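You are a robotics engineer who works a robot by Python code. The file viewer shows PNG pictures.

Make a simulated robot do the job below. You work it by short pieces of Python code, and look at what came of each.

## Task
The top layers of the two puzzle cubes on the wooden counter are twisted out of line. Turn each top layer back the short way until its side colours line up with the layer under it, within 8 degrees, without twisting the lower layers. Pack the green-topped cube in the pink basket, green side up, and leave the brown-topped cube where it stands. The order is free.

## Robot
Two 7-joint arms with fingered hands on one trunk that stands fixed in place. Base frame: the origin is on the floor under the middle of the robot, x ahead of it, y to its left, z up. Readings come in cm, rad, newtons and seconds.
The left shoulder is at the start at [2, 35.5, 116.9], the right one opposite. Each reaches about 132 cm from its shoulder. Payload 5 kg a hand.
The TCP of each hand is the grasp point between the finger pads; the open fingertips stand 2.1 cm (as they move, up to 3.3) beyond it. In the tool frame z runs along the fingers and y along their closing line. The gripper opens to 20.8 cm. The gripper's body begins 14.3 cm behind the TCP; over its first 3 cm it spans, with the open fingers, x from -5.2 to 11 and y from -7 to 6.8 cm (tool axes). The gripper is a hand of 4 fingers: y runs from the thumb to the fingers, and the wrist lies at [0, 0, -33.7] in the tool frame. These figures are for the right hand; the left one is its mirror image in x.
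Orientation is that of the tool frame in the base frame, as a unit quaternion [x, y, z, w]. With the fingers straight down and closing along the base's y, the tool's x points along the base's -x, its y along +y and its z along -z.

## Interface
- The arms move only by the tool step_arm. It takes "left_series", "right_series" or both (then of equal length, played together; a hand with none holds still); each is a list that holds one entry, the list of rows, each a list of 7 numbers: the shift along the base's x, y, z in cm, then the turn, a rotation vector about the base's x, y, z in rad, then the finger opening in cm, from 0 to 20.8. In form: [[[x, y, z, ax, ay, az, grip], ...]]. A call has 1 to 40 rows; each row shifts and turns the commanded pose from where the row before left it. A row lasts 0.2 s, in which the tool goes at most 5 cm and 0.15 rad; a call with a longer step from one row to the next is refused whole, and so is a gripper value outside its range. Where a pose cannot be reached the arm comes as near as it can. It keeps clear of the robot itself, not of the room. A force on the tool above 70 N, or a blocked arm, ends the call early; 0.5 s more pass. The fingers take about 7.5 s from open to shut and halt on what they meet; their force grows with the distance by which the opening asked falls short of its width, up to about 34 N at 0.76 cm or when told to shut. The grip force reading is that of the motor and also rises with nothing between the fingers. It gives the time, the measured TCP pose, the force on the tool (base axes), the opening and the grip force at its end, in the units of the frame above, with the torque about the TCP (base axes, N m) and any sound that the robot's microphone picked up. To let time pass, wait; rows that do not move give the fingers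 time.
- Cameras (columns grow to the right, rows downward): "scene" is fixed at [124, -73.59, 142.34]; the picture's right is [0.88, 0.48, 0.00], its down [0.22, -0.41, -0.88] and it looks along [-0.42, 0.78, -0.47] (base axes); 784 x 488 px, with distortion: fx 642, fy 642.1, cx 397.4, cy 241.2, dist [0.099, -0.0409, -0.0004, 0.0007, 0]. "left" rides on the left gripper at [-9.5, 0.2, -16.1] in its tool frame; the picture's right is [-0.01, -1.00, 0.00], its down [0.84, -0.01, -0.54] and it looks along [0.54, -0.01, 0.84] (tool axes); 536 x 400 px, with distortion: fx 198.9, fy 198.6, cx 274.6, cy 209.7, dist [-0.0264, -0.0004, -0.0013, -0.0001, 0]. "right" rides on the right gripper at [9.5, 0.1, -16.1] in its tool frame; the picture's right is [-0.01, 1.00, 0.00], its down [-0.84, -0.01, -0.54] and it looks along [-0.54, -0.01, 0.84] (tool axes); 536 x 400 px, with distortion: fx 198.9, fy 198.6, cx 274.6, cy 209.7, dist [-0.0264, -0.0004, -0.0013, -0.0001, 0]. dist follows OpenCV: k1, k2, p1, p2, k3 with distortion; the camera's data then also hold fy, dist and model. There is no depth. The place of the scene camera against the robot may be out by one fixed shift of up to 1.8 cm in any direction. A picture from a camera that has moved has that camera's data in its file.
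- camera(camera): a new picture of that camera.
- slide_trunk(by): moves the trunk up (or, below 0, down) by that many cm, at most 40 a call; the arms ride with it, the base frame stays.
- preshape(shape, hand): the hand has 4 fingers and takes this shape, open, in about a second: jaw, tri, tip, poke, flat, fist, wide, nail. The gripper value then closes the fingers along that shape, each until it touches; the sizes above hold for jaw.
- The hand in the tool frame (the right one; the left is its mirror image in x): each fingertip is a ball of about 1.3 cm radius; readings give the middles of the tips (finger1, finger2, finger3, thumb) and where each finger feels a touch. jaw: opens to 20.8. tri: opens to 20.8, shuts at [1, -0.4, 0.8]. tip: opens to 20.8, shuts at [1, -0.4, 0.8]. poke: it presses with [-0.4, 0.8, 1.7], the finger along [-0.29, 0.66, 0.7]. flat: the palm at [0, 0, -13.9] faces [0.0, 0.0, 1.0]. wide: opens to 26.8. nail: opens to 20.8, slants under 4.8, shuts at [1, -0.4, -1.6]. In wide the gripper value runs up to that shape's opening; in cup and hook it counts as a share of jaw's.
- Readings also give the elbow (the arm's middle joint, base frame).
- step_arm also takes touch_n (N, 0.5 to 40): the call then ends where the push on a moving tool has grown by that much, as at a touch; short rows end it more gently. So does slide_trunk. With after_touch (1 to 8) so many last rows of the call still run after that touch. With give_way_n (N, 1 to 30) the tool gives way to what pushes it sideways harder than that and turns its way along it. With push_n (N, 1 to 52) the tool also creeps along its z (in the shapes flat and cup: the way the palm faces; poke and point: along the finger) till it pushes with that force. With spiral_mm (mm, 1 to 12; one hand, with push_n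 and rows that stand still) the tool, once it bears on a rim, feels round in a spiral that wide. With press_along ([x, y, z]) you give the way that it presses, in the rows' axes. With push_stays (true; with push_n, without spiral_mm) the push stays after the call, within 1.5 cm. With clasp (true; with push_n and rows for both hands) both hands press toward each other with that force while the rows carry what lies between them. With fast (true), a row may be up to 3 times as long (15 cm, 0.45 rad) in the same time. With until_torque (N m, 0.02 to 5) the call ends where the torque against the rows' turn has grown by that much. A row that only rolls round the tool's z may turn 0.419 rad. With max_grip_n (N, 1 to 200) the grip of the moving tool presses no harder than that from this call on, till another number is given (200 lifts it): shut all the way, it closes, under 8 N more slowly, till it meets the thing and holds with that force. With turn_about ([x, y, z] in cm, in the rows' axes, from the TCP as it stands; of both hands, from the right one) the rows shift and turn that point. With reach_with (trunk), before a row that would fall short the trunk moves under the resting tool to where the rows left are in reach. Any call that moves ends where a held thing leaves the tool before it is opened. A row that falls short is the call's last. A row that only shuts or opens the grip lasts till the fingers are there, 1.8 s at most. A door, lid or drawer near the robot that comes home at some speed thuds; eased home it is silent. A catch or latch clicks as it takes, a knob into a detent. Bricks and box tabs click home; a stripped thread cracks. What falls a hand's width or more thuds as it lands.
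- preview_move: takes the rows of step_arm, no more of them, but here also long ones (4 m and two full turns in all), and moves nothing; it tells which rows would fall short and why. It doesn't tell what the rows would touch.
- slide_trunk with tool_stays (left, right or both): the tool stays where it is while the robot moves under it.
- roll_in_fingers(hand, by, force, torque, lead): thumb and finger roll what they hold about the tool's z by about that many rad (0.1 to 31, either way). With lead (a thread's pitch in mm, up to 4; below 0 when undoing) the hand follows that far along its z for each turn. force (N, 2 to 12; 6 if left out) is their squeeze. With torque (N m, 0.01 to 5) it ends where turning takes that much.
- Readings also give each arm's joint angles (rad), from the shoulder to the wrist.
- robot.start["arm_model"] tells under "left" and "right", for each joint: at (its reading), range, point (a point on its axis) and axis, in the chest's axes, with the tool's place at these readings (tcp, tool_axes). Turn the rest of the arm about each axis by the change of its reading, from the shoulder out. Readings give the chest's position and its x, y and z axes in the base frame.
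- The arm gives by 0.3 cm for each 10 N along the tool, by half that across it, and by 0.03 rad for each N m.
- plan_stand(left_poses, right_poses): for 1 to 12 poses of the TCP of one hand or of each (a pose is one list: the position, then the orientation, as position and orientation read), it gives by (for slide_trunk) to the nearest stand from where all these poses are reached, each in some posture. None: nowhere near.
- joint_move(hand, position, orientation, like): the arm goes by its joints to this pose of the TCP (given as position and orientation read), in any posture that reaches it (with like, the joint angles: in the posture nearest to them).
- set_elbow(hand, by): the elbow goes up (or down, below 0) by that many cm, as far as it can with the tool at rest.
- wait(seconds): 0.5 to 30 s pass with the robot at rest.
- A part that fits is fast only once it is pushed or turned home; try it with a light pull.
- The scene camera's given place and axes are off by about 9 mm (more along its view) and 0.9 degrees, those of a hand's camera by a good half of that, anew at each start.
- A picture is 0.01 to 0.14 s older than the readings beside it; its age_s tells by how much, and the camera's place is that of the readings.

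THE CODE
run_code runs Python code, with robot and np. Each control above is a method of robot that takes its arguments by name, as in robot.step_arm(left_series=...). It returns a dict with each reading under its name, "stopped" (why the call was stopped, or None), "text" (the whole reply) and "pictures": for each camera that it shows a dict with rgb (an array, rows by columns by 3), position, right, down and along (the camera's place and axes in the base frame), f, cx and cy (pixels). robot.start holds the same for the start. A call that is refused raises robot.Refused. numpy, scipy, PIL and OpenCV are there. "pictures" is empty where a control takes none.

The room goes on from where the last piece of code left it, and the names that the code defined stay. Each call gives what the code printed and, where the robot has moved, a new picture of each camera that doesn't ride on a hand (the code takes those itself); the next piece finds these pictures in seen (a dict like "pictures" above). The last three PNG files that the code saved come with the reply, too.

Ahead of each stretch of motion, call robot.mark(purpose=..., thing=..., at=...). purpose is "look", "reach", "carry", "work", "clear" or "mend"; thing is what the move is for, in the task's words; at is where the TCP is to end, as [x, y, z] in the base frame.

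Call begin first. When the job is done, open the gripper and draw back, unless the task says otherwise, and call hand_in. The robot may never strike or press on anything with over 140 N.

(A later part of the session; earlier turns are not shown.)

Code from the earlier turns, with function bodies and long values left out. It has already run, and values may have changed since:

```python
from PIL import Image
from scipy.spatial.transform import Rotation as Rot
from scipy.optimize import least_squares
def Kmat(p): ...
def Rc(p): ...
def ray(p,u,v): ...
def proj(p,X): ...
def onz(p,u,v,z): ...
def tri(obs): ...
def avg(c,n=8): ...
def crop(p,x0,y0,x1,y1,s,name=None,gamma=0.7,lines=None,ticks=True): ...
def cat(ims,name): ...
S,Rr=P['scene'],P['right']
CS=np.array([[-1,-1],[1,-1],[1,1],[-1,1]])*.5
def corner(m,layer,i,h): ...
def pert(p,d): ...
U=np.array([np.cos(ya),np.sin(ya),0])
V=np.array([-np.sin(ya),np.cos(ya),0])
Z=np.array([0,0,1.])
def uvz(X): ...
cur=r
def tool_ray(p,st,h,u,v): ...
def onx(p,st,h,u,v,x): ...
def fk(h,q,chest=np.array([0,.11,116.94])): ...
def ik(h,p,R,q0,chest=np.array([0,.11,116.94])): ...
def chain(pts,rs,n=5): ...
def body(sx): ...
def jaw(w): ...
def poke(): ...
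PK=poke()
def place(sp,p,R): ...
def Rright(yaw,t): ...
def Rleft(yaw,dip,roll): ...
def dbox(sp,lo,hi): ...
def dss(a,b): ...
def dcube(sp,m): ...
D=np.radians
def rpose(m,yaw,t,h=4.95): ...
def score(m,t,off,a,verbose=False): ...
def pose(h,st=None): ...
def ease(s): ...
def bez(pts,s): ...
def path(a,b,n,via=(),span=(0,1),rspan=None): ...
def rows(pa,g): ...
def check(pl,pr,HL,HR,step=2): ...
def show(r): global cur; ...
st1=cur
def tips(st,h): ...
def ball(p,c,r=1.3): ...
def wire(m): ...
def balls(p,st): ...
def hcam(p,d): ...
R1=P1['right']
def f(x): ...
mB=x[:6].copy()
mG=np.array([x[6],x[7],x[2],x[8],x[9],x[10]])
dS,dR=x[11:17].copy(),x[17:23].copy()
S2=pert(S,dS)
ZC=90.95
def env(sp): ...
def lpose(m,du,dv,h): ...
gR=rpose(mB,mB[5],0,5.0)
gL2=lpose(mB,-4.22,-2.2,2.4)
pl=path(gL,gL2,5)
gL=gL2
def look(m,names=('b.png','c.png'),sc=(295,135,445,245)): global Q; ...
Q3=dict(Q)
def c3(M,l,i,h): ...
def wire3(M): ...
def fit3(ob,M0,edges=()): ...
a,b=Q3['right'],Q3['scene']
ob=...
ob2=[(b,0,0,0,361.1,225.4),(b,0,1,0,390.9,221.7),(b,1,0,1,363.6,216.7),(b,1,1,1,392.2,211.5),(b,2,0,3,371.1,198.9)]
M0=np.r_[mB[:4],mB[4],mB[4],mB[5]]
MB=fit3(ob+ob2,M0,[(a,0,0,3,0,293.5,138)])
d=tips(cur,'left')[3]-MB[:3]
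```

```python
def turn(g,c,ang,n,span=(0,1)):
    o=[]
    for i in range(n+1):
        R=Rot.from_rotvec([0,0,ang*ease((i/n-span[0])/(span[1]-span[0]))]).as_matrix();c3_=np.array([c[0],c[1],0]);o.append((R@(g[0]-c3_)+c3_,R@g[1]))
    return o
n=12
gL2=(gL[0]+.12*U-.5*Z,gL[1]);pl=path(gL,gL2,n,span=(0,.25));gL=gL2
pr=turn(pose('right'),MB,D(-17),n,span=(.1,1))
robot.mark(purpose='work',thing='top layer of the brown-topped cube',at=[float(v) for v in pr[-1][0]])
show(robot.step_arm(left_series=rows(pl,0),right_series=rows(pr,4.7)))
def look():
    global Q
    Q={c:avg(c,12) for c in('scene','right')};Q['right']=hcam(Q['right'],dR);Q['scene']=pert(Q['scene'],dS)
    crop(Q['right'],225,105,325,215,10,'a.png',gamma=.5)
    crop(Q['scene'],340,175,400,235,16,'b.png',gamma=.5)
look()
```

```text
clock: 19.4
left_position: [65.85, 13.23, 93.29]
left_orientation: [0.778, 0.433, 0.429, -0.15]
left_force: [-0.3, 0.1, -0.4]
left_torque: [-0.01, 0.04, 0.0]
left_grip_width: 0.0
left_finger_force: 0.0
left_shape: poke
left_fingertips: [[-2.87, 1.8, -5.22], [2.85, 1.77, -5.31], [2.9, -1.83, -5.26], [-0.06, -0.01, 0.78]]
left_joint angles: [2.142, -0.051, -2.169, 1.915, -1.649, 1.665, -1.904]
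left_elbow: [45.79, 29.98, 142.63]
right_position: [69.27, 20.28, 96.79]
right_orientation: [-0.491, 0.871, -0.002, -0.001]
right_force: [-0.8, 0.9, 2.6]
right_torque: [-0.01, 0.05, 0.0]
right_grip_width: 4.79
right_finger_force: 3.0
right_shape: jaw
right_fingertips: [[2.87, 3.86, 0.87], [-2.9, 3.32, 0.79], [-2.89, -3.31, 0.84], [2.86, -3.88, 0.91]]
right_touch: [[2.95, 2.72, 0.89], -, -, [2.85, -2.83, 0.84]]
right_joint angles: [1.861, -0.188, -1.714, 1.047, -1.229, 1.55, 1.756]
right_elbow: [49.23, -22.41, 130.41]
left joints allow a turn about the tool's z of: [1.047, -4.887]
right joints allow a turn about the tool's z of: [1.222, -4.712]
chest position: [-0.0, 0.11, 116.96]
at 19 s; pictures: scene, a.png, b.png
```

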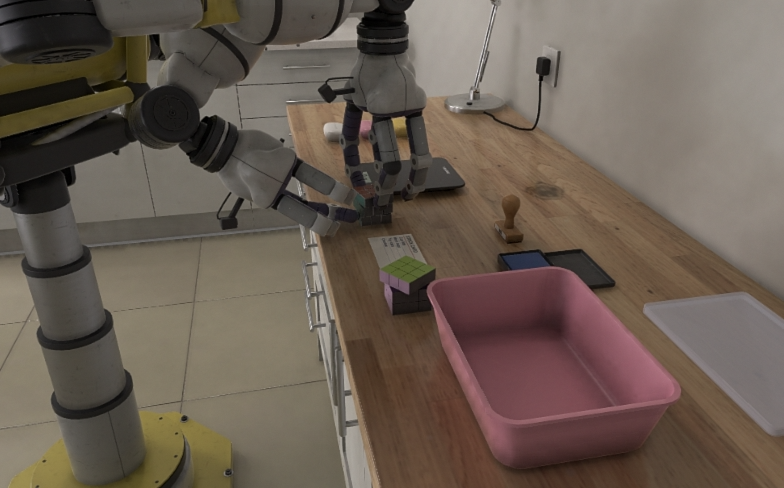

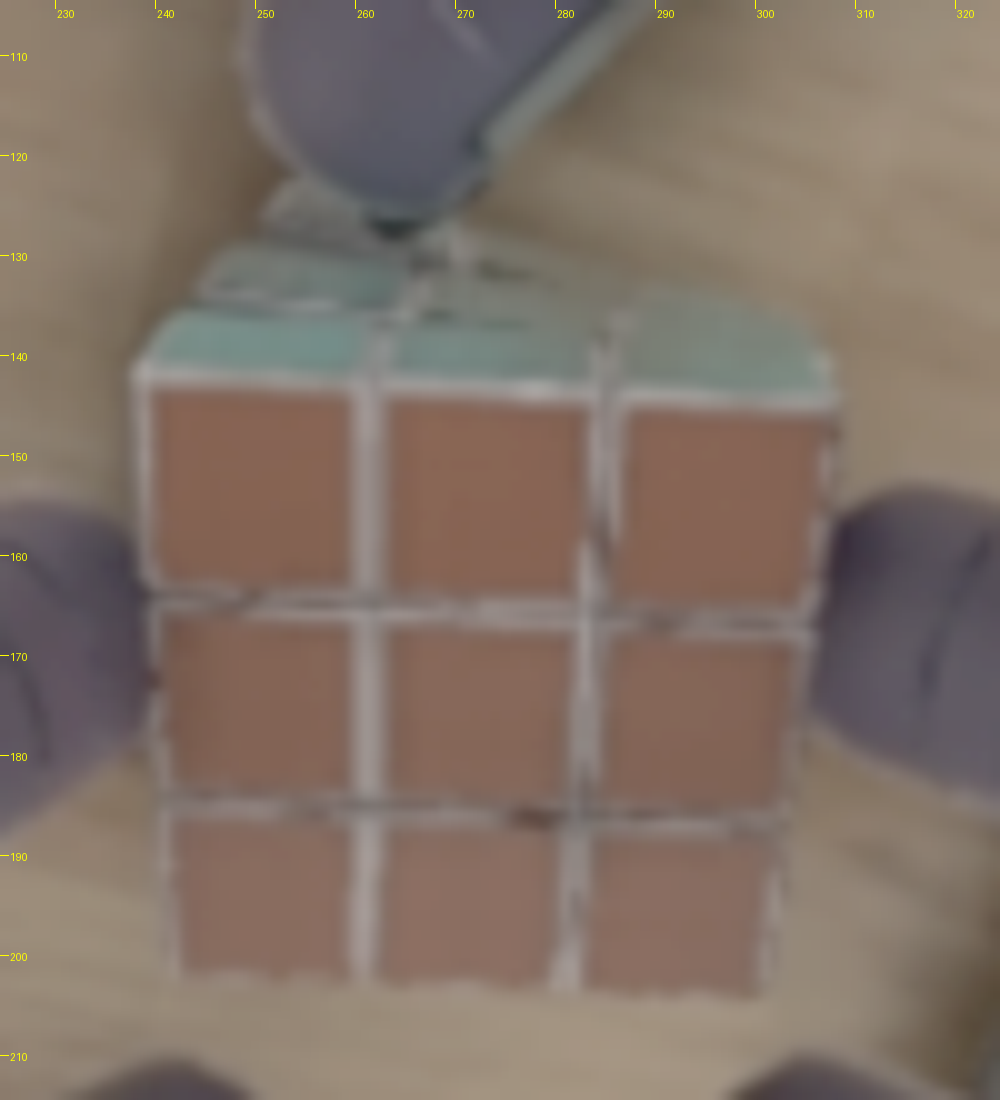

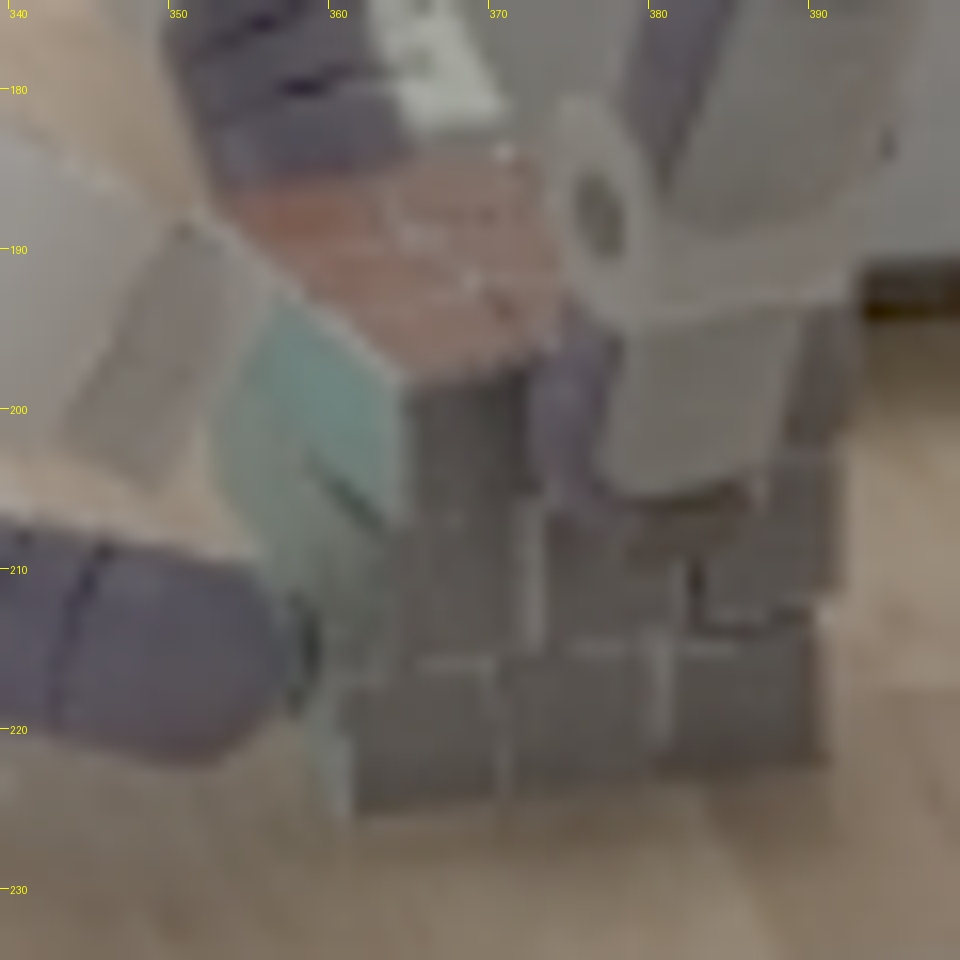

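```python
a,b=Q['right'],Q['scene']
ob=[(a,2,0,3,237.3,141.7),(a,2,3,3,308.8,144.7),(a,2,2,3,302,204.5),(a,2,1,3,240.5,202.5),(a,1,0,2,244,133.5),(a,1,0,1,246.7,128.7),(a,0,0,1,250.3,126),(a,0,0,0,253.3,122.3),(a,2,0,2,241.5,135.5)]
ob2=[(b,0,0,0,361.1,225.6),(b,0,1,0,391.2,222.3),(b,1,0,1,363.9,216.9),(b,1,1,1,392.3,212),(b,2,0,3,364.7,198.9),(b,2,1,3,393.4,193.3)]
M0=MB.copy();M0[2]=91.0
fit3(ob,M0);MB=fit3(ob+ob2,M0)
crop(a,225,105,325,215,10,'a.png',gamma=.5,lines=wire3(MB));crop(b,340,175,400,235,16,'b.png',gamma=.5,lines=wire3(MB))
d=tips(cur,'left')[3]-MB[:3];print(np.hypot(*d[:2]),np.degrees(np.arctan2(d[1],d[0])),d[2])
check([gL]*2,[rpose(MB,D(56),0,3.5),rpose(MB,D(45),0,3.5)],PK,jaw(6.5),1)
```

```text
[68.04 18.03 91.08  5.64] [44.   50.88 55.68] cost 6.8
[68.07 18.06 90.98  5.64] [43.94 51.06 55.73] cost 19.8
4.744800514398788 -112.5539915620062 1.8041620572624737
hands 3.6 arms 2.8 envL 0.2 envR -0.9 [ 2.14 -0.06 -2.17  1.91 -1.65  1.66 -1.9 ] 0.0 [ 1.84 -0.19 -1.73  1.05 -1.23  1.53  1.8 ] 0.0
hands 2.8 arms 3.1 envL 0.2 envR -0.9 [ 2.14 -0.06 -2.17  1.91 -1.65  1.66 -1.9 ] 0.0 [ 1.85 -0.19 -1.74  1.04 -1.22  1.52  1.98] 0.0
at 19 s; pictures: a.png, b.png
```

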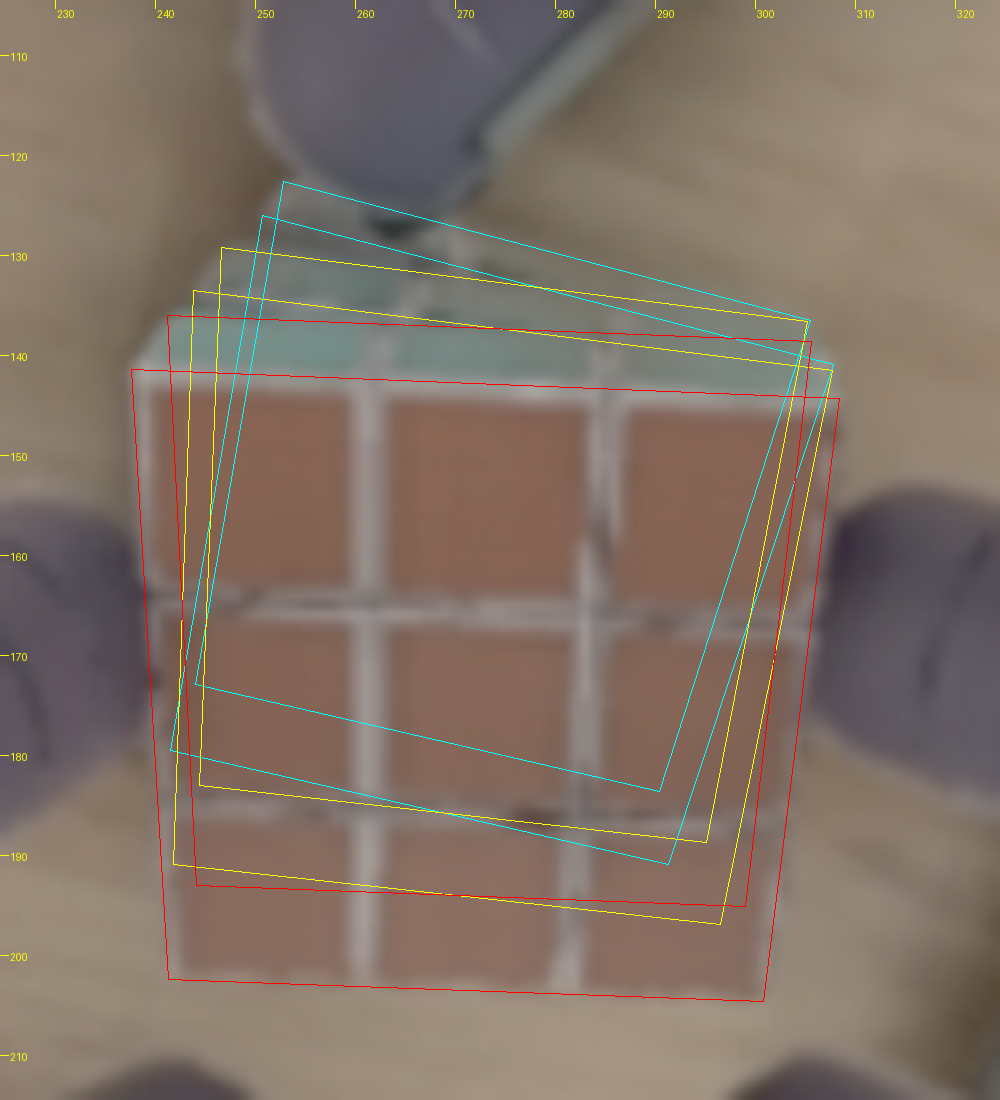

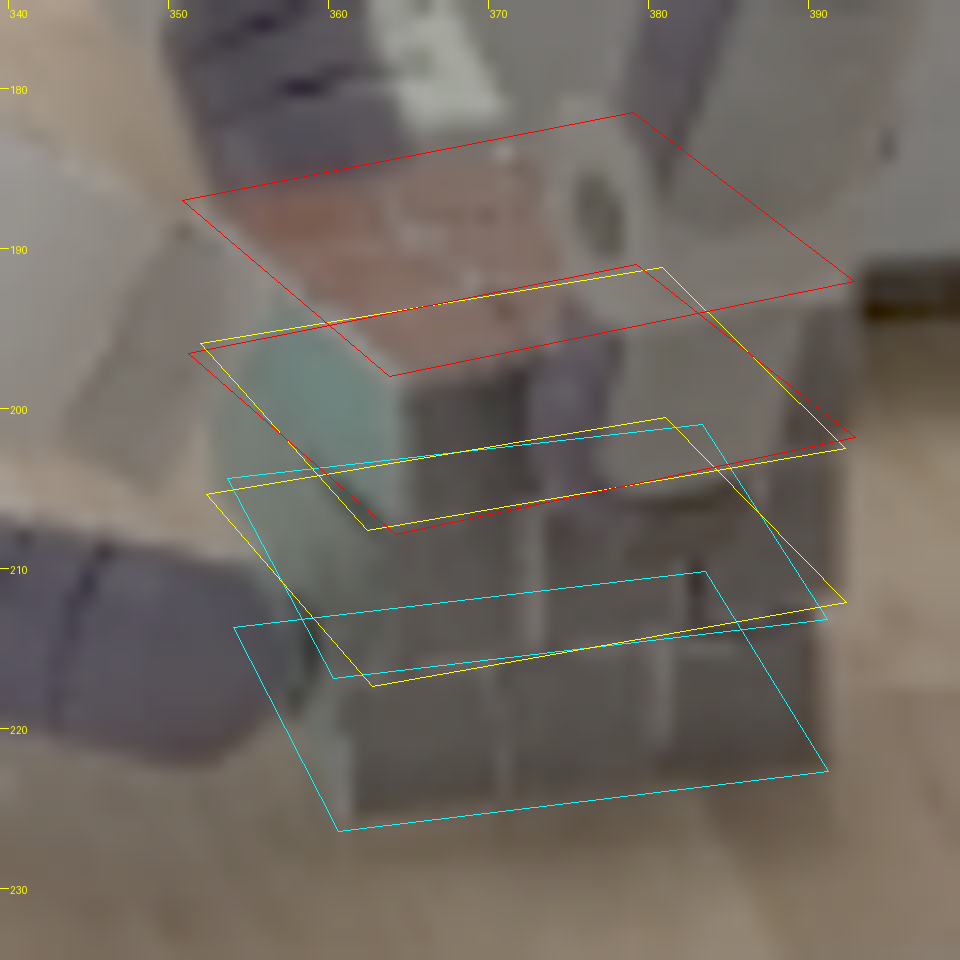

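```python
pr=turn(pose('right'),MB,D(-4.6),4)
robot.mark(purpose='work',thing='top layer of the brown-topped cube',at=[float(v) for v in pr[-1][0]])
show(robot.step_arm(right_series=rows(pr,4.7)))
look()
```

```text
clock: 20.7
left_position: [65.85, 13.22, 93.29]
left_orientation: [0.779, 0.432, 0.43, -0.149]
left_force: [-0.7, -0.9, 0.1]
left_torque: [0.02, 0.04, 0.0]
left_grip_width: 0.0
left_finger_force: 0.1
left_shape: poke
left_fingertips: [[-2.87, 1.8, -5.22], [2.85, 1.77, -5.31], [2.9, -1.83, -5.26], [-0.06, -0.01, 0.78]]
left_joint angles: [2.142, -0.051, -2.169, 1.915, -1.649, 1.665, -1.904]
left_elbow: [45.79, 29.98, 142.63]
right_position: [69.41, 20.13, 96.76]
right_orientation: [-0.457, 0.889, -0.001, -0.001]
right_force: [0.1, 0.0, 1.7]
right_torque: [-0.04, 0.0, -0.03]
right_grip_width: 4.6
right_finger_force: 2.2
right_shape: jaw
right_fingertips: [[2.9, 3.8, 0.84], [-2.91, 3.01, 0.69], [-2.91, -2.91, 0.67], [2.86, -3.88, 0.91]]
right_touch: [[3.05, 2.8, 0.9], -, -, [2.91, -2.76, 0.91]]
right_joint angles: [1.864, -0.188, -1.719, 1.044, -1.222, 1.548, 1.827]
right_elbow: [49.7, -22.36, 130.54]
right joints allow a turn about the tool's z of: [1.222, -4.712]
chest position: [-0.0, 0.09, 116.96]
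at 21 s; pictures: scene, a.png, b.png
```

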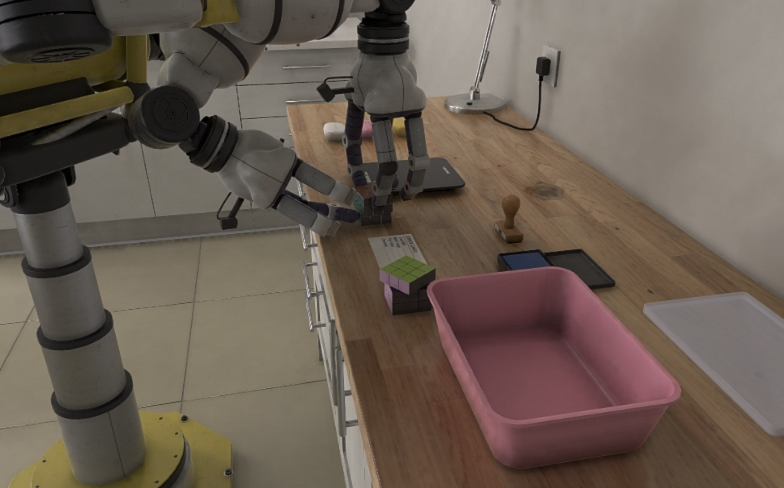

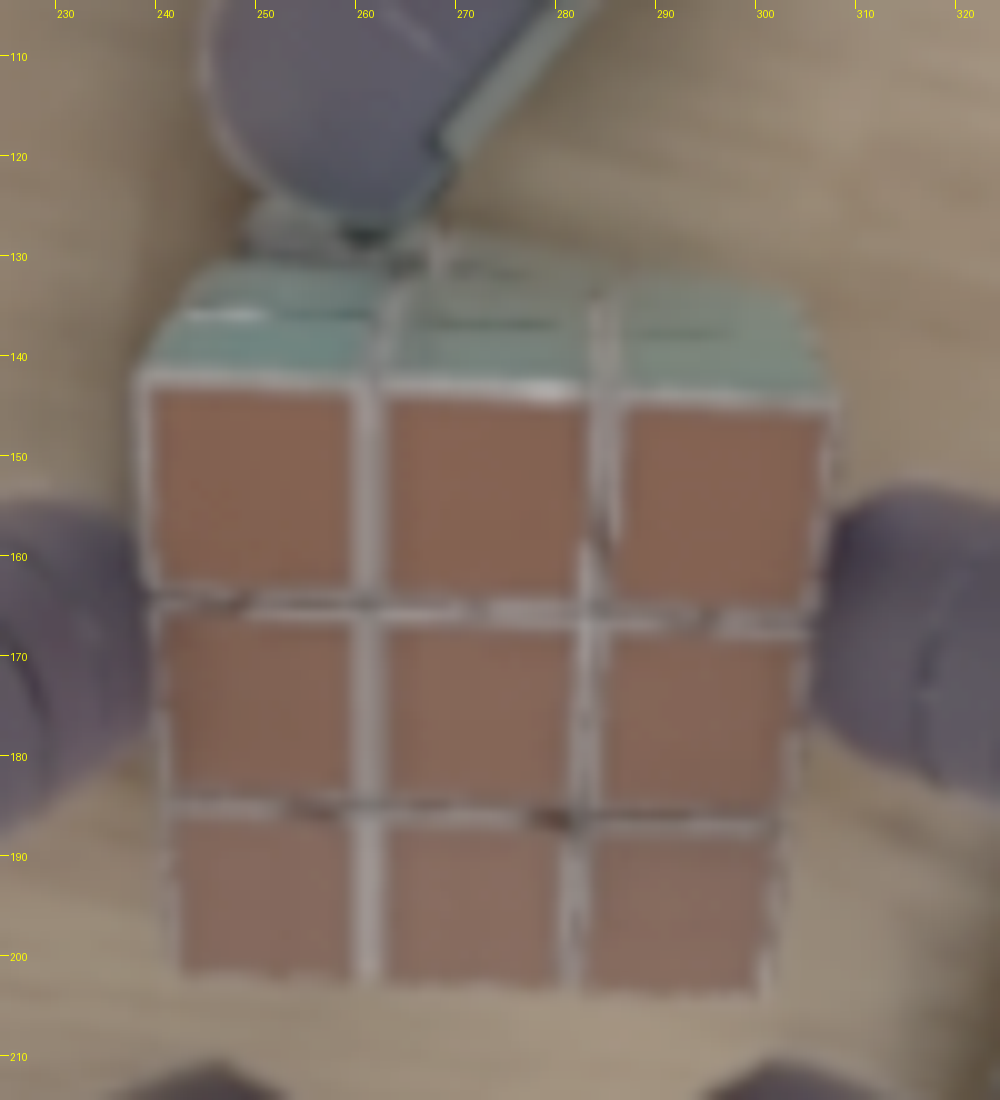

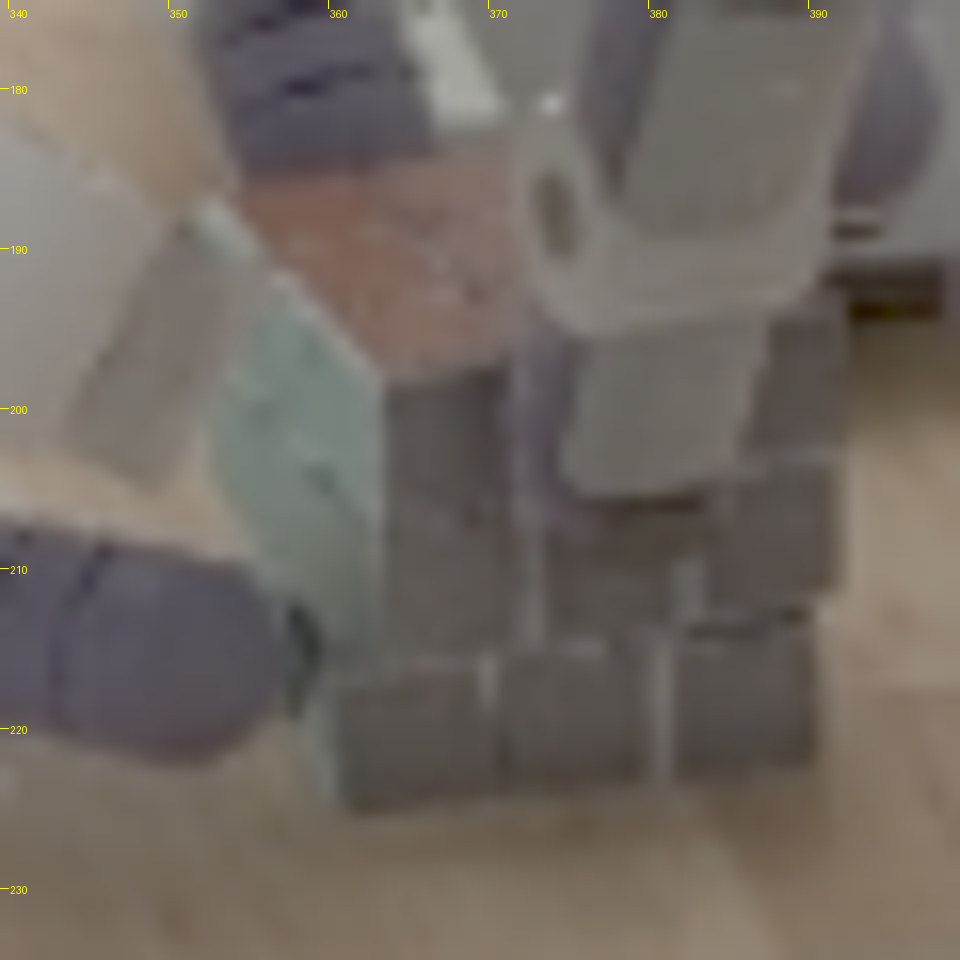

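```python
gR=rpose(MB,D(51.3),0,3.3);n=10
pr=path(pose('right'),gR,n,span=(.25,.65))
robot.mark(purpose='mend',thing='middle layer of the brown-topped cube',at=[float(v) for v in gR[0]])
show(robot.step_arm(right_series=rows(pr,[6.3,6.3,6.3,6.3,6.3,6.3,6.3,5.6,4.8,4.0]),max_grip_n=10))
look()
```

```text
clock: 24.3
left_position: [65.86, 13.22, 93.29]
left_orientation: [0.779, 0.432, 0.43, -0.149]
left_force: [-1.0, 0.5, 0.2]
left_mean force: [0.12, 0.11, 0.11]
left_torque: [0.02, 0.04, 0.03]
left_grip_width: 0.0
left_finger_force: 0.1
left_shape: poke
left_fingertips: [[-2.87, 1.8, -5.22], [2.85, 1.77, -5.31], [2.9, -1.83, -5.26], [-0.06, -0.01, 0.78]]
left_joint angles: [2.142, -0.051, -2.169, 1.915, -1.649, 1.665, -1.904]
left_elbow: [45.79, 29.98, 142.63]
right_position: [69.77, 20.31, 95.06]
right_orientation: [-0.433, 0.902, -0.001, 0.0]
right_force: [0.5, 1.4, -0.1]
right_mean force: [-0.03, -0.25, 0.17]
right_torque: [0.0, 0.01, -0.01]
right_grip_width: 4.88
right_finger_force: 10.1
right_shape: jaw
right_fingertips: [[2.82, 3.75, 0.8], [-2.9, 2.56, 0.49], [-2.93, -2.53, 0.46], [2.92, -3.91, 0.83]]
right_touch: [[2.97, 2.62, 0.73], -, -, [2.88, -2.86, 0.81]]
right_joint angles: [1.847, -0.192, -1.735, 1.04, -1.23, 1.525, 1.878]
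right_elbow: [49.84, -22.2, 129.72]
right joints allow a turn about the tool's z of: [1.047, -4.887]
chest position: [0.01, 0.11, 116.96]
at 24 s; pictures: scene, a.png, b.png
```

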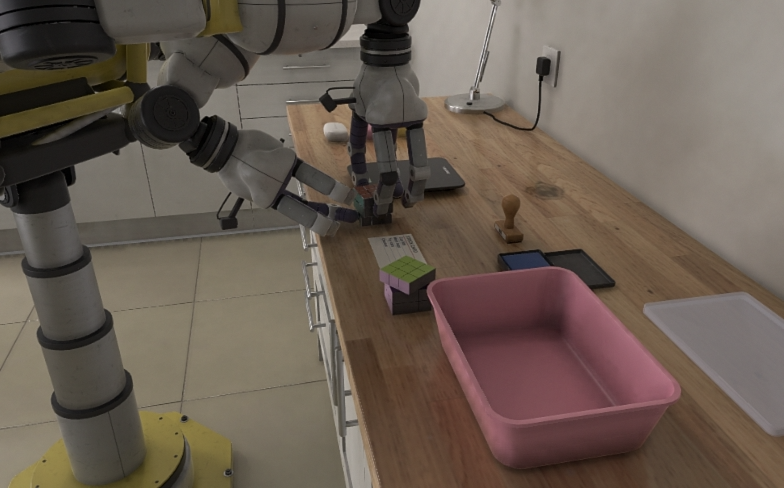

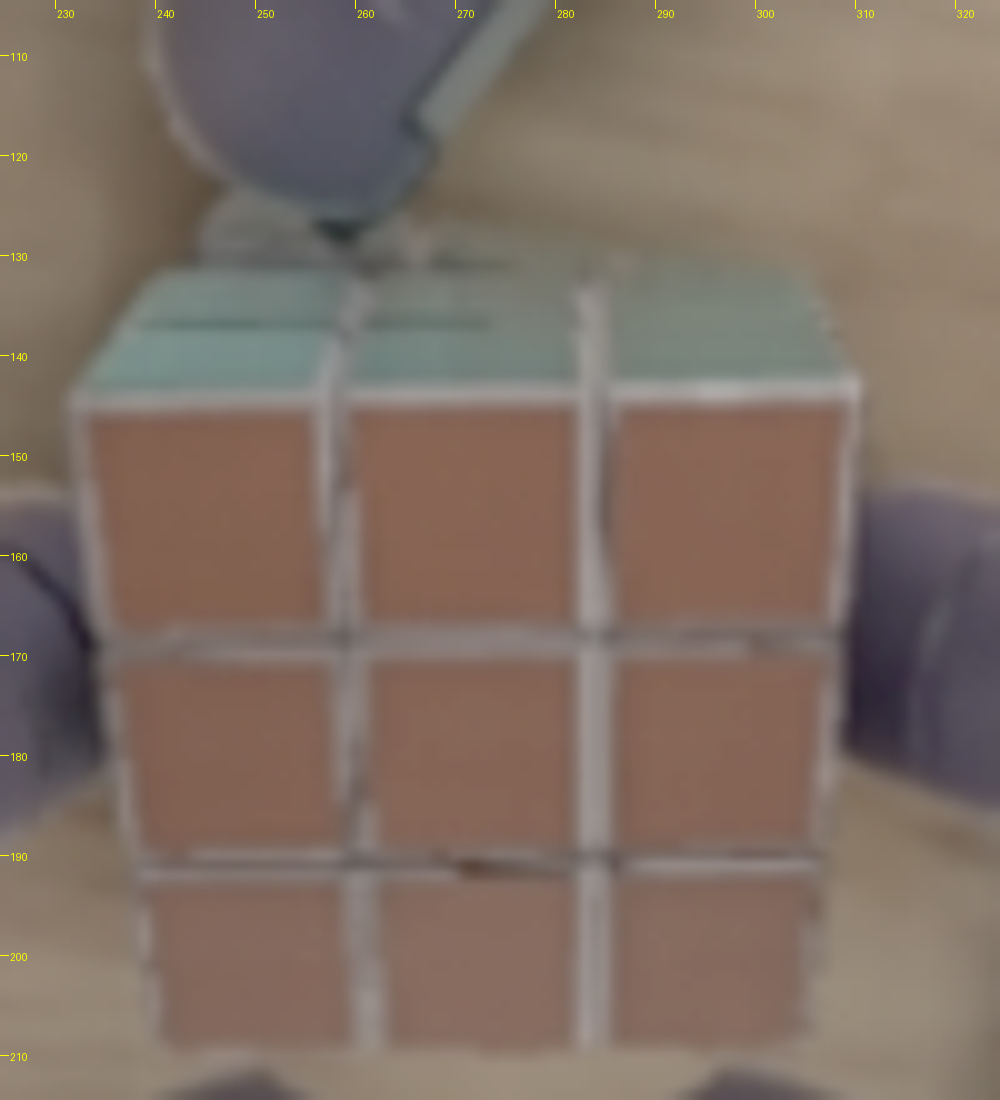

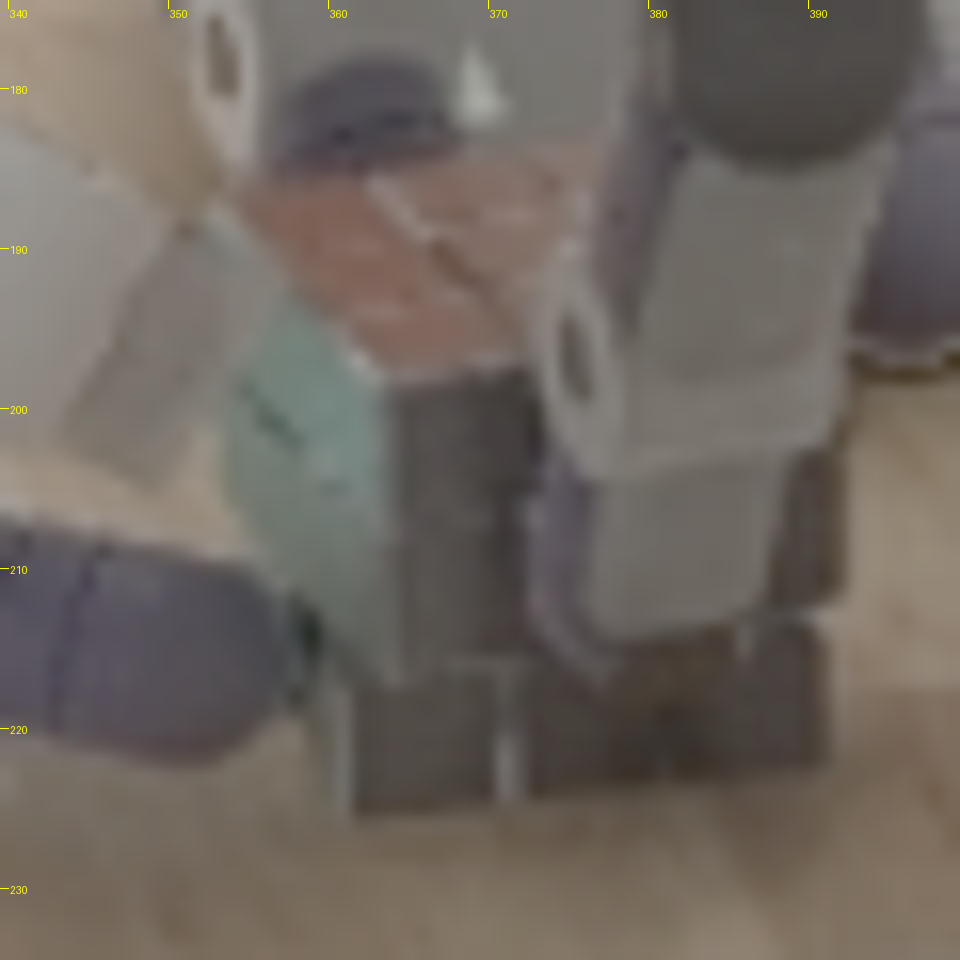

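```python
n=8
pr=turn(pose('right'),MB,D(-7.5),n,span=(.15,1));pr=[(p-Z*.15*ease(i/2),R) for i,(p,R) in enumerate(pr)]
robot.mark(purpose='mend',thing='middle layer of the brown-topped cube',at=[float(v) for v in pr[-1][0]])
show(robot.step_arm(right_series=rows(pr,4.0)))
look()
```

```text
clock: 26.1
left_position: [65.83, 13.21, 93.29]
left_orientation: [0.779, 0.432, 0.43, -0.149]
left_force: [-0.6, -0.6, 0.2]
left_torque: [0.0, 0.01, -0.01]
left_grip_width: 0.0
left_finger_force: 0.0
left_shape: poke
left_fingertips: [[-2.87, 1.8, -5.22], [2.85, 1.77, -5.31], [2.9, -1.83, -5.26], [-0.06, -0.01, 0.78]]
left_touch: [-, -, -, [1.24, 0.09, 1.9]]
left_joint angles: [2.142, -0.051, -2.168, 1.915, -1.649, 1.665, -1.904]
left_elbow: [45.96, 30.13, 142.77]
right_position: [70.2, 20.08, 95.1]
right_orientation: [-0.372, 0.928, -0.001, 0.001]
right_force: [-0.6, 0.8, 3.7]
right_torque: [-0.04, -0.01, 0.02]
right_grip_width: 4.86
right_finger_force: 10.1
right_shape: jaw
right_fingertips: [[2.85, 3.6, 0.81], [-2.86, 2.42, 0.5], [-2.93, -2.53, 0.46], [2.92, -3.91, 0.83]]
right_touch: [[2.9, 2.74, 0.79], -, -, [2.91, -2.94, 0.72]]
right_joint angles: [1.852, -0.19, -1.745, 1.04, -1.222, 1.518, 2.005]
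right_elbow: [49.49, -22.45, 130.13]
right joints allow a turn about the tool's z of: [1.047, -4.887]
chest position: [-0.0, 0.1, 116.96]
at 26 s; pictures: scene, a.png, b.png
```

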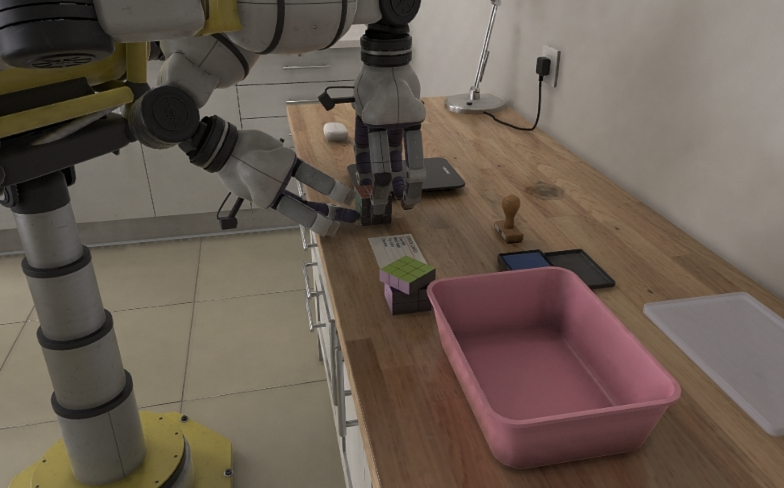

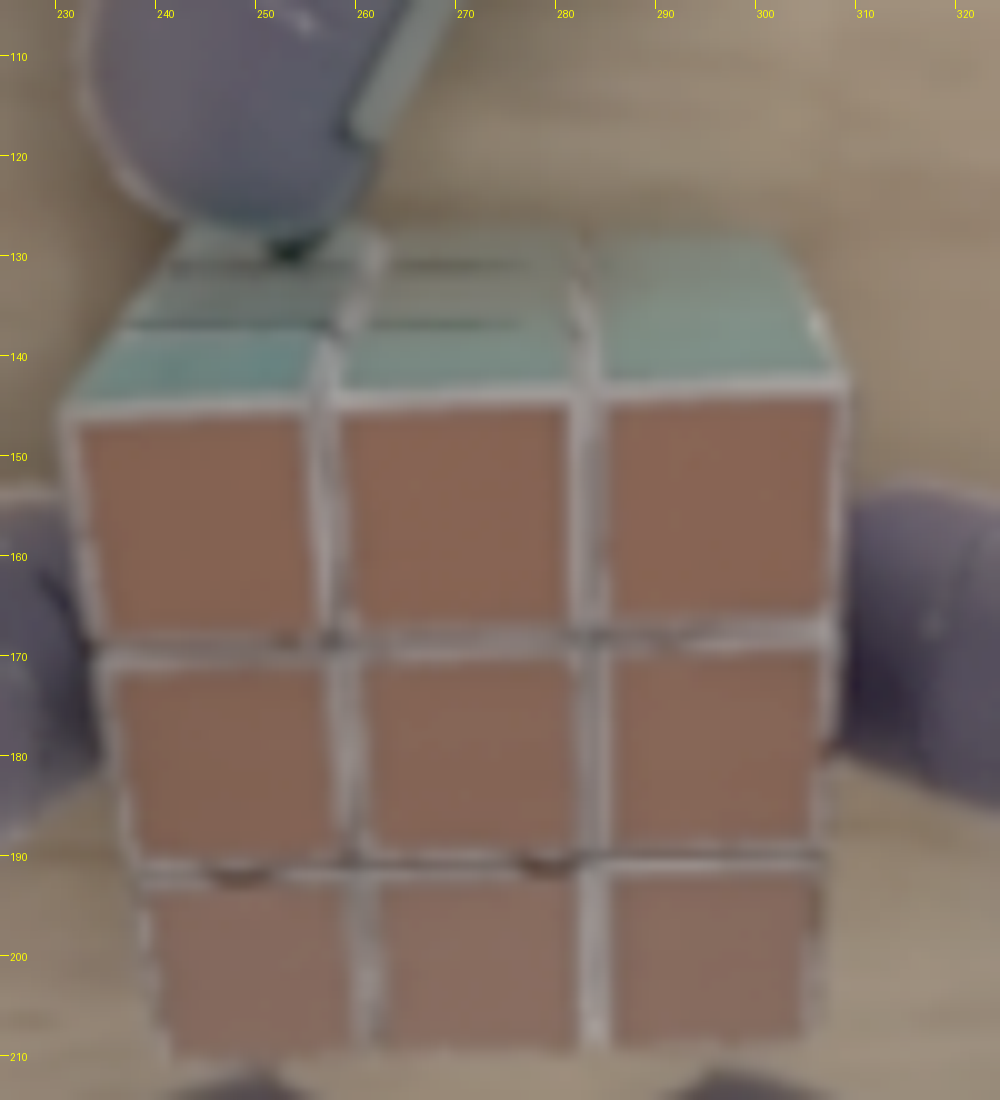

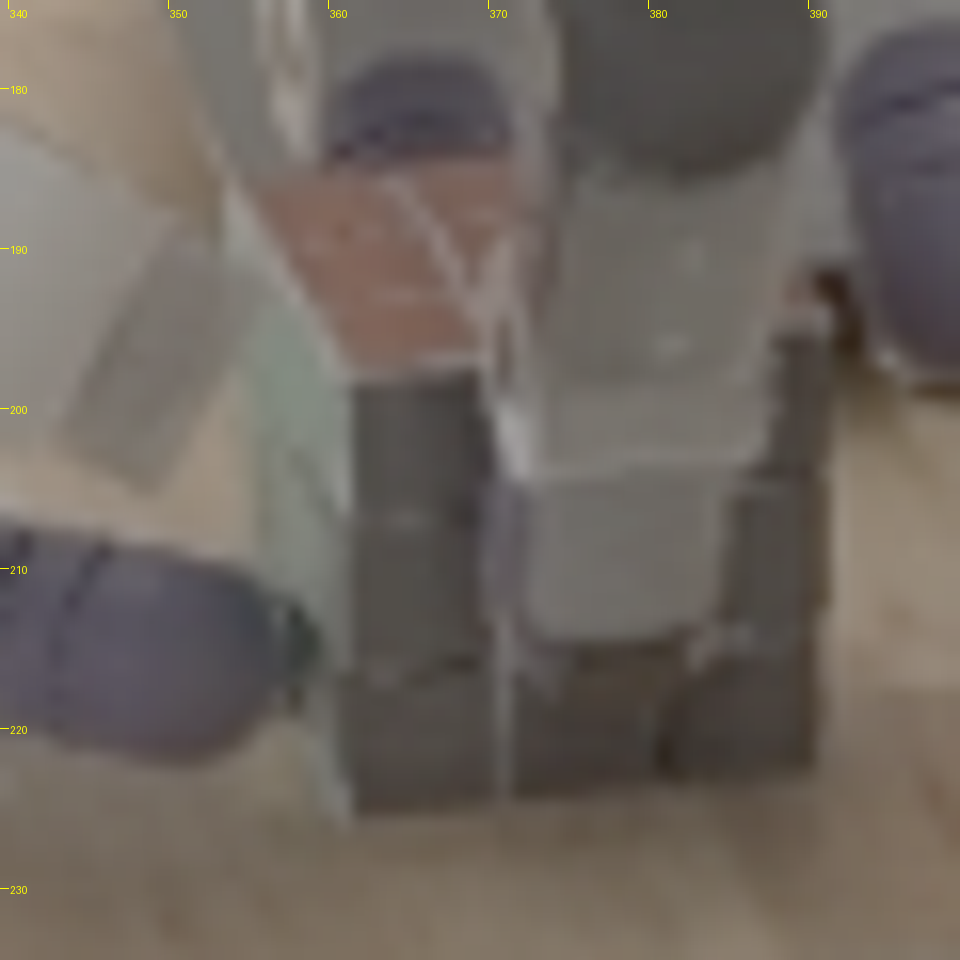

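```python
a=Q['right'];im=a['rgb'].astype(float)
ch=(im[...,1]-im[...,0])/(im[...,1]+im[...,0])
E=[]
for u in range(264,301,2):
    c=ch[121:133,u-1:u+2].mean(1);lo,hi=c[:3].mean(),c[-2:].mean();k=np.argmax(c>(lo+hi)/2);v=121+k-1+((lo+hi)/2-c[k-1])/(c[k]-c[k-1]);E.append((u,v,hi-lo))
E=np.array(E);print(E.T)
W=np.array([onz(a,u,v,91.0) for u,v,_ in E]);d=np.linalg.svd(W-W.mean(0))[2][0];print('bottom yaw',np.degrees(np.arctan2(d[1],d[0]))%90)
ob=[(a,2,0,3,230.3,145.3),(a,2,3,3,309.7,142.3),(a,2,2,3,306.5,209.3),(a,2,1,3,239.5,211),(a,1,0,2,236.3,137),(a,1,3,2,306.8,135.5),(a,1,0,1,240.5,131),(a,0,0,0,243,126.7),(a,0,3,0,302,128)]
M0=MB.copy();MB=fit3(ob,M0)
Mx=MB.copy();Mx[4:]=MB[6]
L=[([c3(Mx,0,(-.5,s),0),c3(Mx,0,(-.5,s),3)],'red') for s in(-.5,-1/6,1/6,.5)]+[([c3(Mx,0,0,h),c3(Mx,0,3,h)],'red') for h in range(4)]
i1=crop(a,225,118,315,152,14,gamma=.5);i2=crop(a,225,118,315,152,14,gamma=.5,lines=L)
o=Image.new('RGB',(i1.width,i1.height*2));o.paste(i1,(0,0));o.paste(i2,(0,i1.height));o.save('a.png')
```

```text
code26:3: RuntimeWarning: invalid value encountered in divide
  ch=(im[...,1]-im[...,0])/(im[...,1]+im[...,0])
[[264.   266.   268.   270.   272.   274.   276.   278.   280.   282.   284.   286.   288.   290.   292.   294.   296.   298.   300.  ]
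 [127.8  127.63 127.72 127.67 127.62 127.67 127.77 127.67 127.83 128.15 128.71 128.51 128.06 128.16 128.09 128.07 128.16 128.19 128.34]
 [  0.07   0.08   0.08   0.08   0.09   0.09   0.09   0.09   0.09   0.06   0.07   0.11   0.11   0.13   0.14   0.14   0.15   0.16   0.16]]
bottom yaw 41.88126286288468
[67.92 18.16 90.96  5.63] [42.43 43.12 44.88] cost 13.4
at 26 s; pictures: a.png
```

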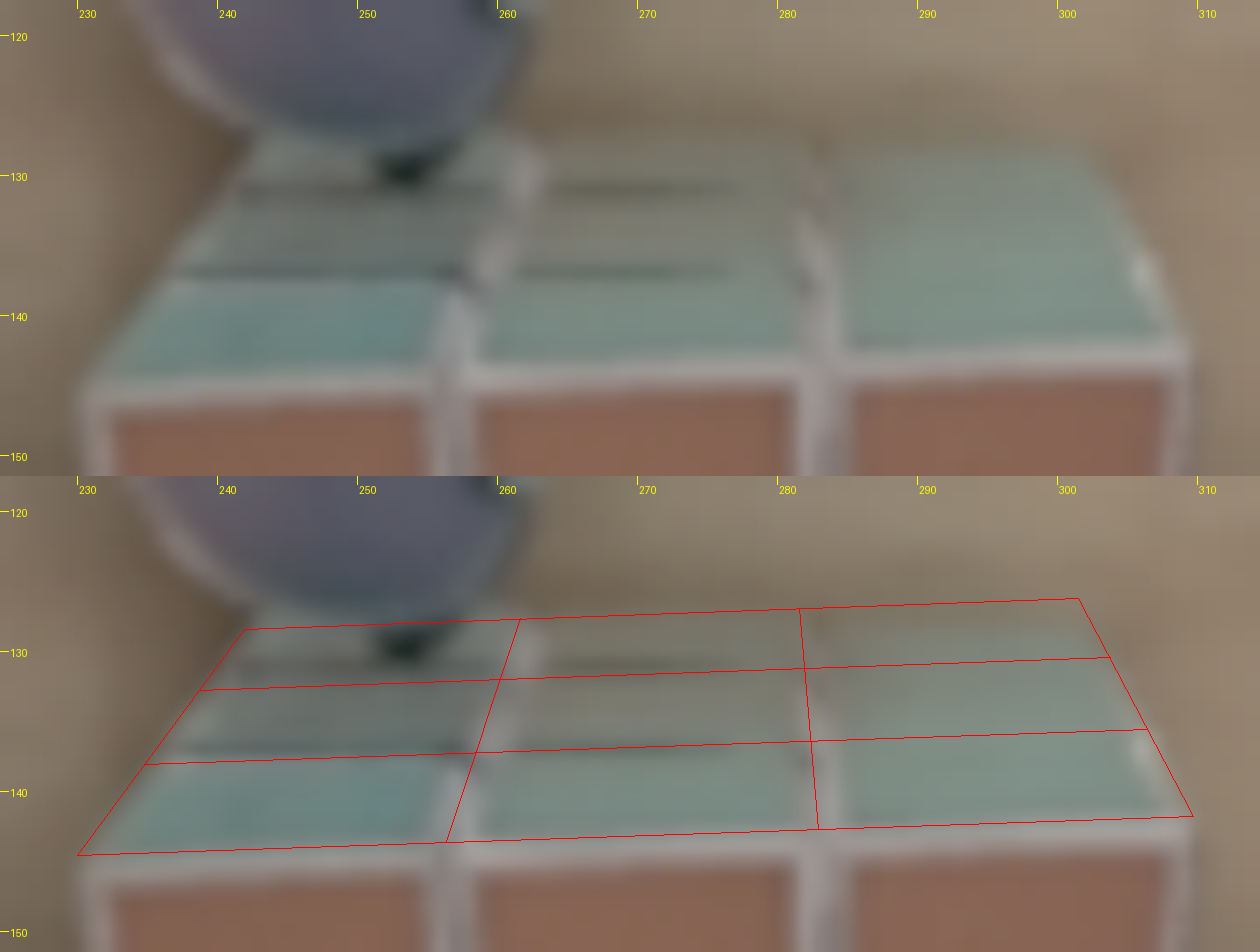

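```python
TG=D(25);SK=D(15.5)
mB[:2]=MB[:2]
p0=pose('right');up=(p0[0]+5*Z,p0[1]);l0=pose('left');lb=(l0[0]-5*U+1.5*Z,l0[1]);lb2=(l0[0]-12*U+10*V+5*Z,l0[1])
preG=rpose(mG,mG[5]-SK,TG,10.5)
n=20
pr=path(up,preG,n,via=[up[0]+4*Z,preG[0]+4*Z]);pl=path(lb,lb2,n,span=(0,.6))
check(pl,pr,PK,jaw(7.6),4)
for g in(rpose(mG,mG[5]-SK,TG,5),rpose(mG,mG[4]-SK,TG,5)):
    print({k:round(v.min(),1) for k,v in env(place(jaw(7.6),*g)).items()},ik('right',*g,np.array(cur['right_joint angles'])))
R2=hcam(Rr,dR);BK=np.array([tri([(S2,*a),(R2,*b)])[0] for a,b in [((423,280),(349,213)),((568,264),(383,255)),((690,398),(309,292)),((493,426),(272,261))]]);print([uvz(b) for b in BK],uvz(mG[:3]))
def q7(g): return [*map(float,g[0]),*map(float,Rot.from_matrix(g[1]).as_quat())]
for u,v in((71,-77),(71.5,-79),(72,-81)):
    c=u*U+v*V
    for t in(25,30):
        g=rpose(c,mG[4]-SK,D(t),5.3);g2=rpose(c,mG[4]-SK,D(t),16)
        print(u,v,t,ik('right',*g,np.array(cur['right_joint angles'])),ik('right',*g2,np.array(cur['right_joint angles'])),robot.plan_stand(right_poses=[q7(g),q7(g2)])['text'])
```

```text
hands 7.8 arms 4.6 envL 2.0 envR 1.5 [ 2.16 -0.11 -2.11  1.92 -1.58  1.71 -1.86] 0.0 [ 1.9  -0.19 -1.71  1.   -1.19  1.57  1.98] 0.0
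hands 9.7 arms 7.5 envL 2.9 envR 2.5 [ 2.18 -0.1  -2.08  1.99 -1.55  1.72 -1.81] 0.0 [ 1.91 -0.15 -1.7   1.06 -1.21  1.54  1.97] 0.0
hands 11.7 arms 14.2 envL 5.6 envR 4.7 [ 2.23 -0.09 -2.02  2.11 -1.48  1.75 -1.72] 0.0 [ 1.92  0.   -1.68  1.17 -1.25  1.46  1.87] 0.0
hands 16.5 arms 19.3 envL 7.4 envR 10.3 [ 2.25 -0.09 -1.99  2.17 -1.44  1.77 -1.67] 0.0 [ 1.88  0.2  -1.65  1.22 -1.29  1.38  1.65] 0.0
hands 21.1 arms 21.8 envL 7.4 envR 3.5 [ 2.25 -0.09 -1.99  2.17 -1.44  1.77 -1.67] 0.0 [ 1.83  0.31 -1.62  1.23 -1.3   1.29  1.48] 0.0
hands 21.6 arms 22.4 envL 7.4 envR 2.1 [ 2.25 -0.09 -1.99  2.17 -1.44  1.77 -1.67] 0.0 [ 1.81  0.35 -1.61  1.27 -1.32  1.24  1.44] 0.0
{'counter': np.float64(3.8), 'scale': np.float64(28.7), 'basket': np.float64(0.0)} (array([ 1.76,  0.36, -1.64,  1.3 , -1.35,  1.18,  1.45]), np.float64(9.97493425388183e-05))
{'counter': np.float64(3.8), 'scale': np.float64(27.4), 'basket': np.float64(-0.2)} (array([ 1.87,  0.32, -1.79,  1.41, -1.53,  1.14,  2.23]), np.float64(0.00015058004779100118))
[array([ 62.83, -67.91,  98.88]), array([ 82.67, -68.21,  99.02]), array([ 81.71, -95.18,  99.52]), array([ 62.43, -94.56,  99.07])] [ 62.7  -60.28  91.02]
71 -77 25 (array([ 1.77,  0.14, -1.78,  0.74, -1.36,  1.17,  1.71]), np.float64(6.393014054902226e-05)) (array([ 1.86,  0.08, -1.74,  0.58, -1.31,  1.3 ,  1.62]), np.float64(0.00016779752455656205)) by: None
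71 -77 30 (array([ 1.78,  0.23, -1.78,  0.91, -1.43,  1.06,  1.81]), np.float64(6.411799179740199e-05)) (array([ 1.87,  0.19, -1.74,  0.8 , -1.37,  1.18,  1.74]), np.float64(4.638945348506383e-05)) by: 0.0
71.5 -79 25 (array([ 1.76,  0.11, -1.77,  0.63, -1.34,  1.18,  1.63]), np.float64(0.00012450638000064483)) (array([ 1.84,  0.01, -1.74,  0.42, -1.28,  1.32,  1.52]), np.float64(0.00041440398873387525)) by: None
71.5 -79 30 (array([ 1.77,  0.21, -1.77,  0.83, -1.4 ,  1.07,  1.74]), np.float64(5.487925337808719e-05)) (array([ 1.86,  0.16, -1.74,  0.71, -1.34,  1.19,  1.67]), np.float64(7.763373664909678e-05)) by: None
72 -81 25 (array([ 1.74,  0.05, -1.76,  0.48, -1.31,  1.2 ,  1.53]), np.float64(0.0002818082629359251)) (array([ 1.81, -0.1 , -1.71,  0.15, -1.29,  1.35,  1.37]), np.float64(0.3679801104192055)) by: None
72 -81 30 (array([ 1.75,  0.18, -1.77,  0.73, -1.38,  1.08,  1.67]), np.float64(6.918773024888046e-05)) (array([ 1.84,  0.12, -1.73,  0.59, -1.32,  1.2 ,  1.59]), np.float64(0.0001559791505875164)) by: None
at 26 s; pictures: scene
```

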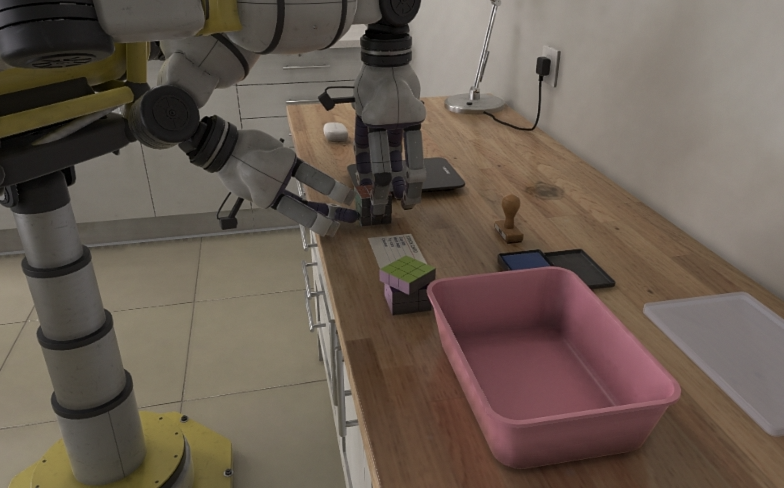

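```python
p=hcam(R1,dR)
for nm,u,v,xx in [('f1 dist',376,164.5,4.3),('f2 dist',359,229,-1.5),('f1 mid',443,201,4.5),('th dist',183,170,4.3),('f3 dist',189,230,-1.5),('f3 mid',147,277,-1.3)]: print(nm,onx(p,st1,'right',u,v,xx))
def jaw(w,w2=None):
    o=[]
    for xx,ww in((2.9,w),(-2.9,w if w2 is None else w2)):
        yt=ww/2+1.3;kd=(np.interp(ww,[0,7.9,20.8],[3.7,7.0,11.4]),np.interp(ww,[0,7.9,20.8],[-1.4,-2.0,-2.6]));km=(np.interp(ww,[0,7.9,20.8],[7.0,8.6,9.8]),np.interp(ww,[0,7.9,20.8],[-6.2,-7.2,-7.8]))
        for s in(1,-1):o+=chain([(xx,s*5.4,-13.6),(xx,s*km[0],km[1]),(xx,s*kd[0],kd[1]),(xx,s*yt,.8)],[1.9,1.9,1.7,1.3])
    return np.array(o+body(1))
def dbasket(sp):
    q=np.c_[sp[:,:3]@U-72.4,sp[:,:3]@V+81.45];z=sp[:,2];out=[]
    for zz in np.linspace(ZC,99.1,12):
        ins=(99.1-zz)/8.15*1.6
        d=np.abs(q)-[9.85-3,13.4-3];s=np.linalg.norm(np.maximum(d,0),axis=1)+np.minimum(d.max(1),0)-3+ins+.45
        out.append(np.hypot(np.maximum(abs(s)-.45,0),z-zz)-sp[:,3])
    return np.min(out,0)
for t in(25,30,34,38):
    print(t,[round(float(dbasket(place(J,*rpose(mG,y-SK,D(t),5))).min()),2) for y,J in((mG[5],jaw(7.2)),(mG[5],jaw(5.4,3)),((mG[4]+mG[5])/2,jaw(5.4,3)),(mG[4],jaw(5.4,3)))],
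      [round(float(dbasket(place(jaw(7.2),*rpose(u*U+v*V,mG[4]-SK,D(t),5.3))).min()),2) for u,v in((70.5,-78),(71,-79.5),(71.5,-81))])
```

```text
f1 dist [ 4.3   7.49 -2.  ]
f2 dist [-1.5   7.44 -2.12]
f1 mid [ 4.5   8.42 -7.5 ]
th dist [ 4.3  -6.28 -2.49]
f3 dist [-1.5  -7.52 -2.05]
f3 mid [-1.3  -8.38 -7.29]
25 [-0.56, 0.06, 1.3, 0.75] [0.18, 1.49, 2.09]
30 [-0.52, 0.04, 1.48, 1.08] [0.06, 1.31, 2.09]
34 [-0.47, 0.05, 1.64, 1.36] [-0.09, 1.16, 1.69]
38 [-0.39, 0.09, 1.8, 1.64] [-0.28, 0.89, 1.28]
at 26 s; pictures: none, as the robot has not moved
```

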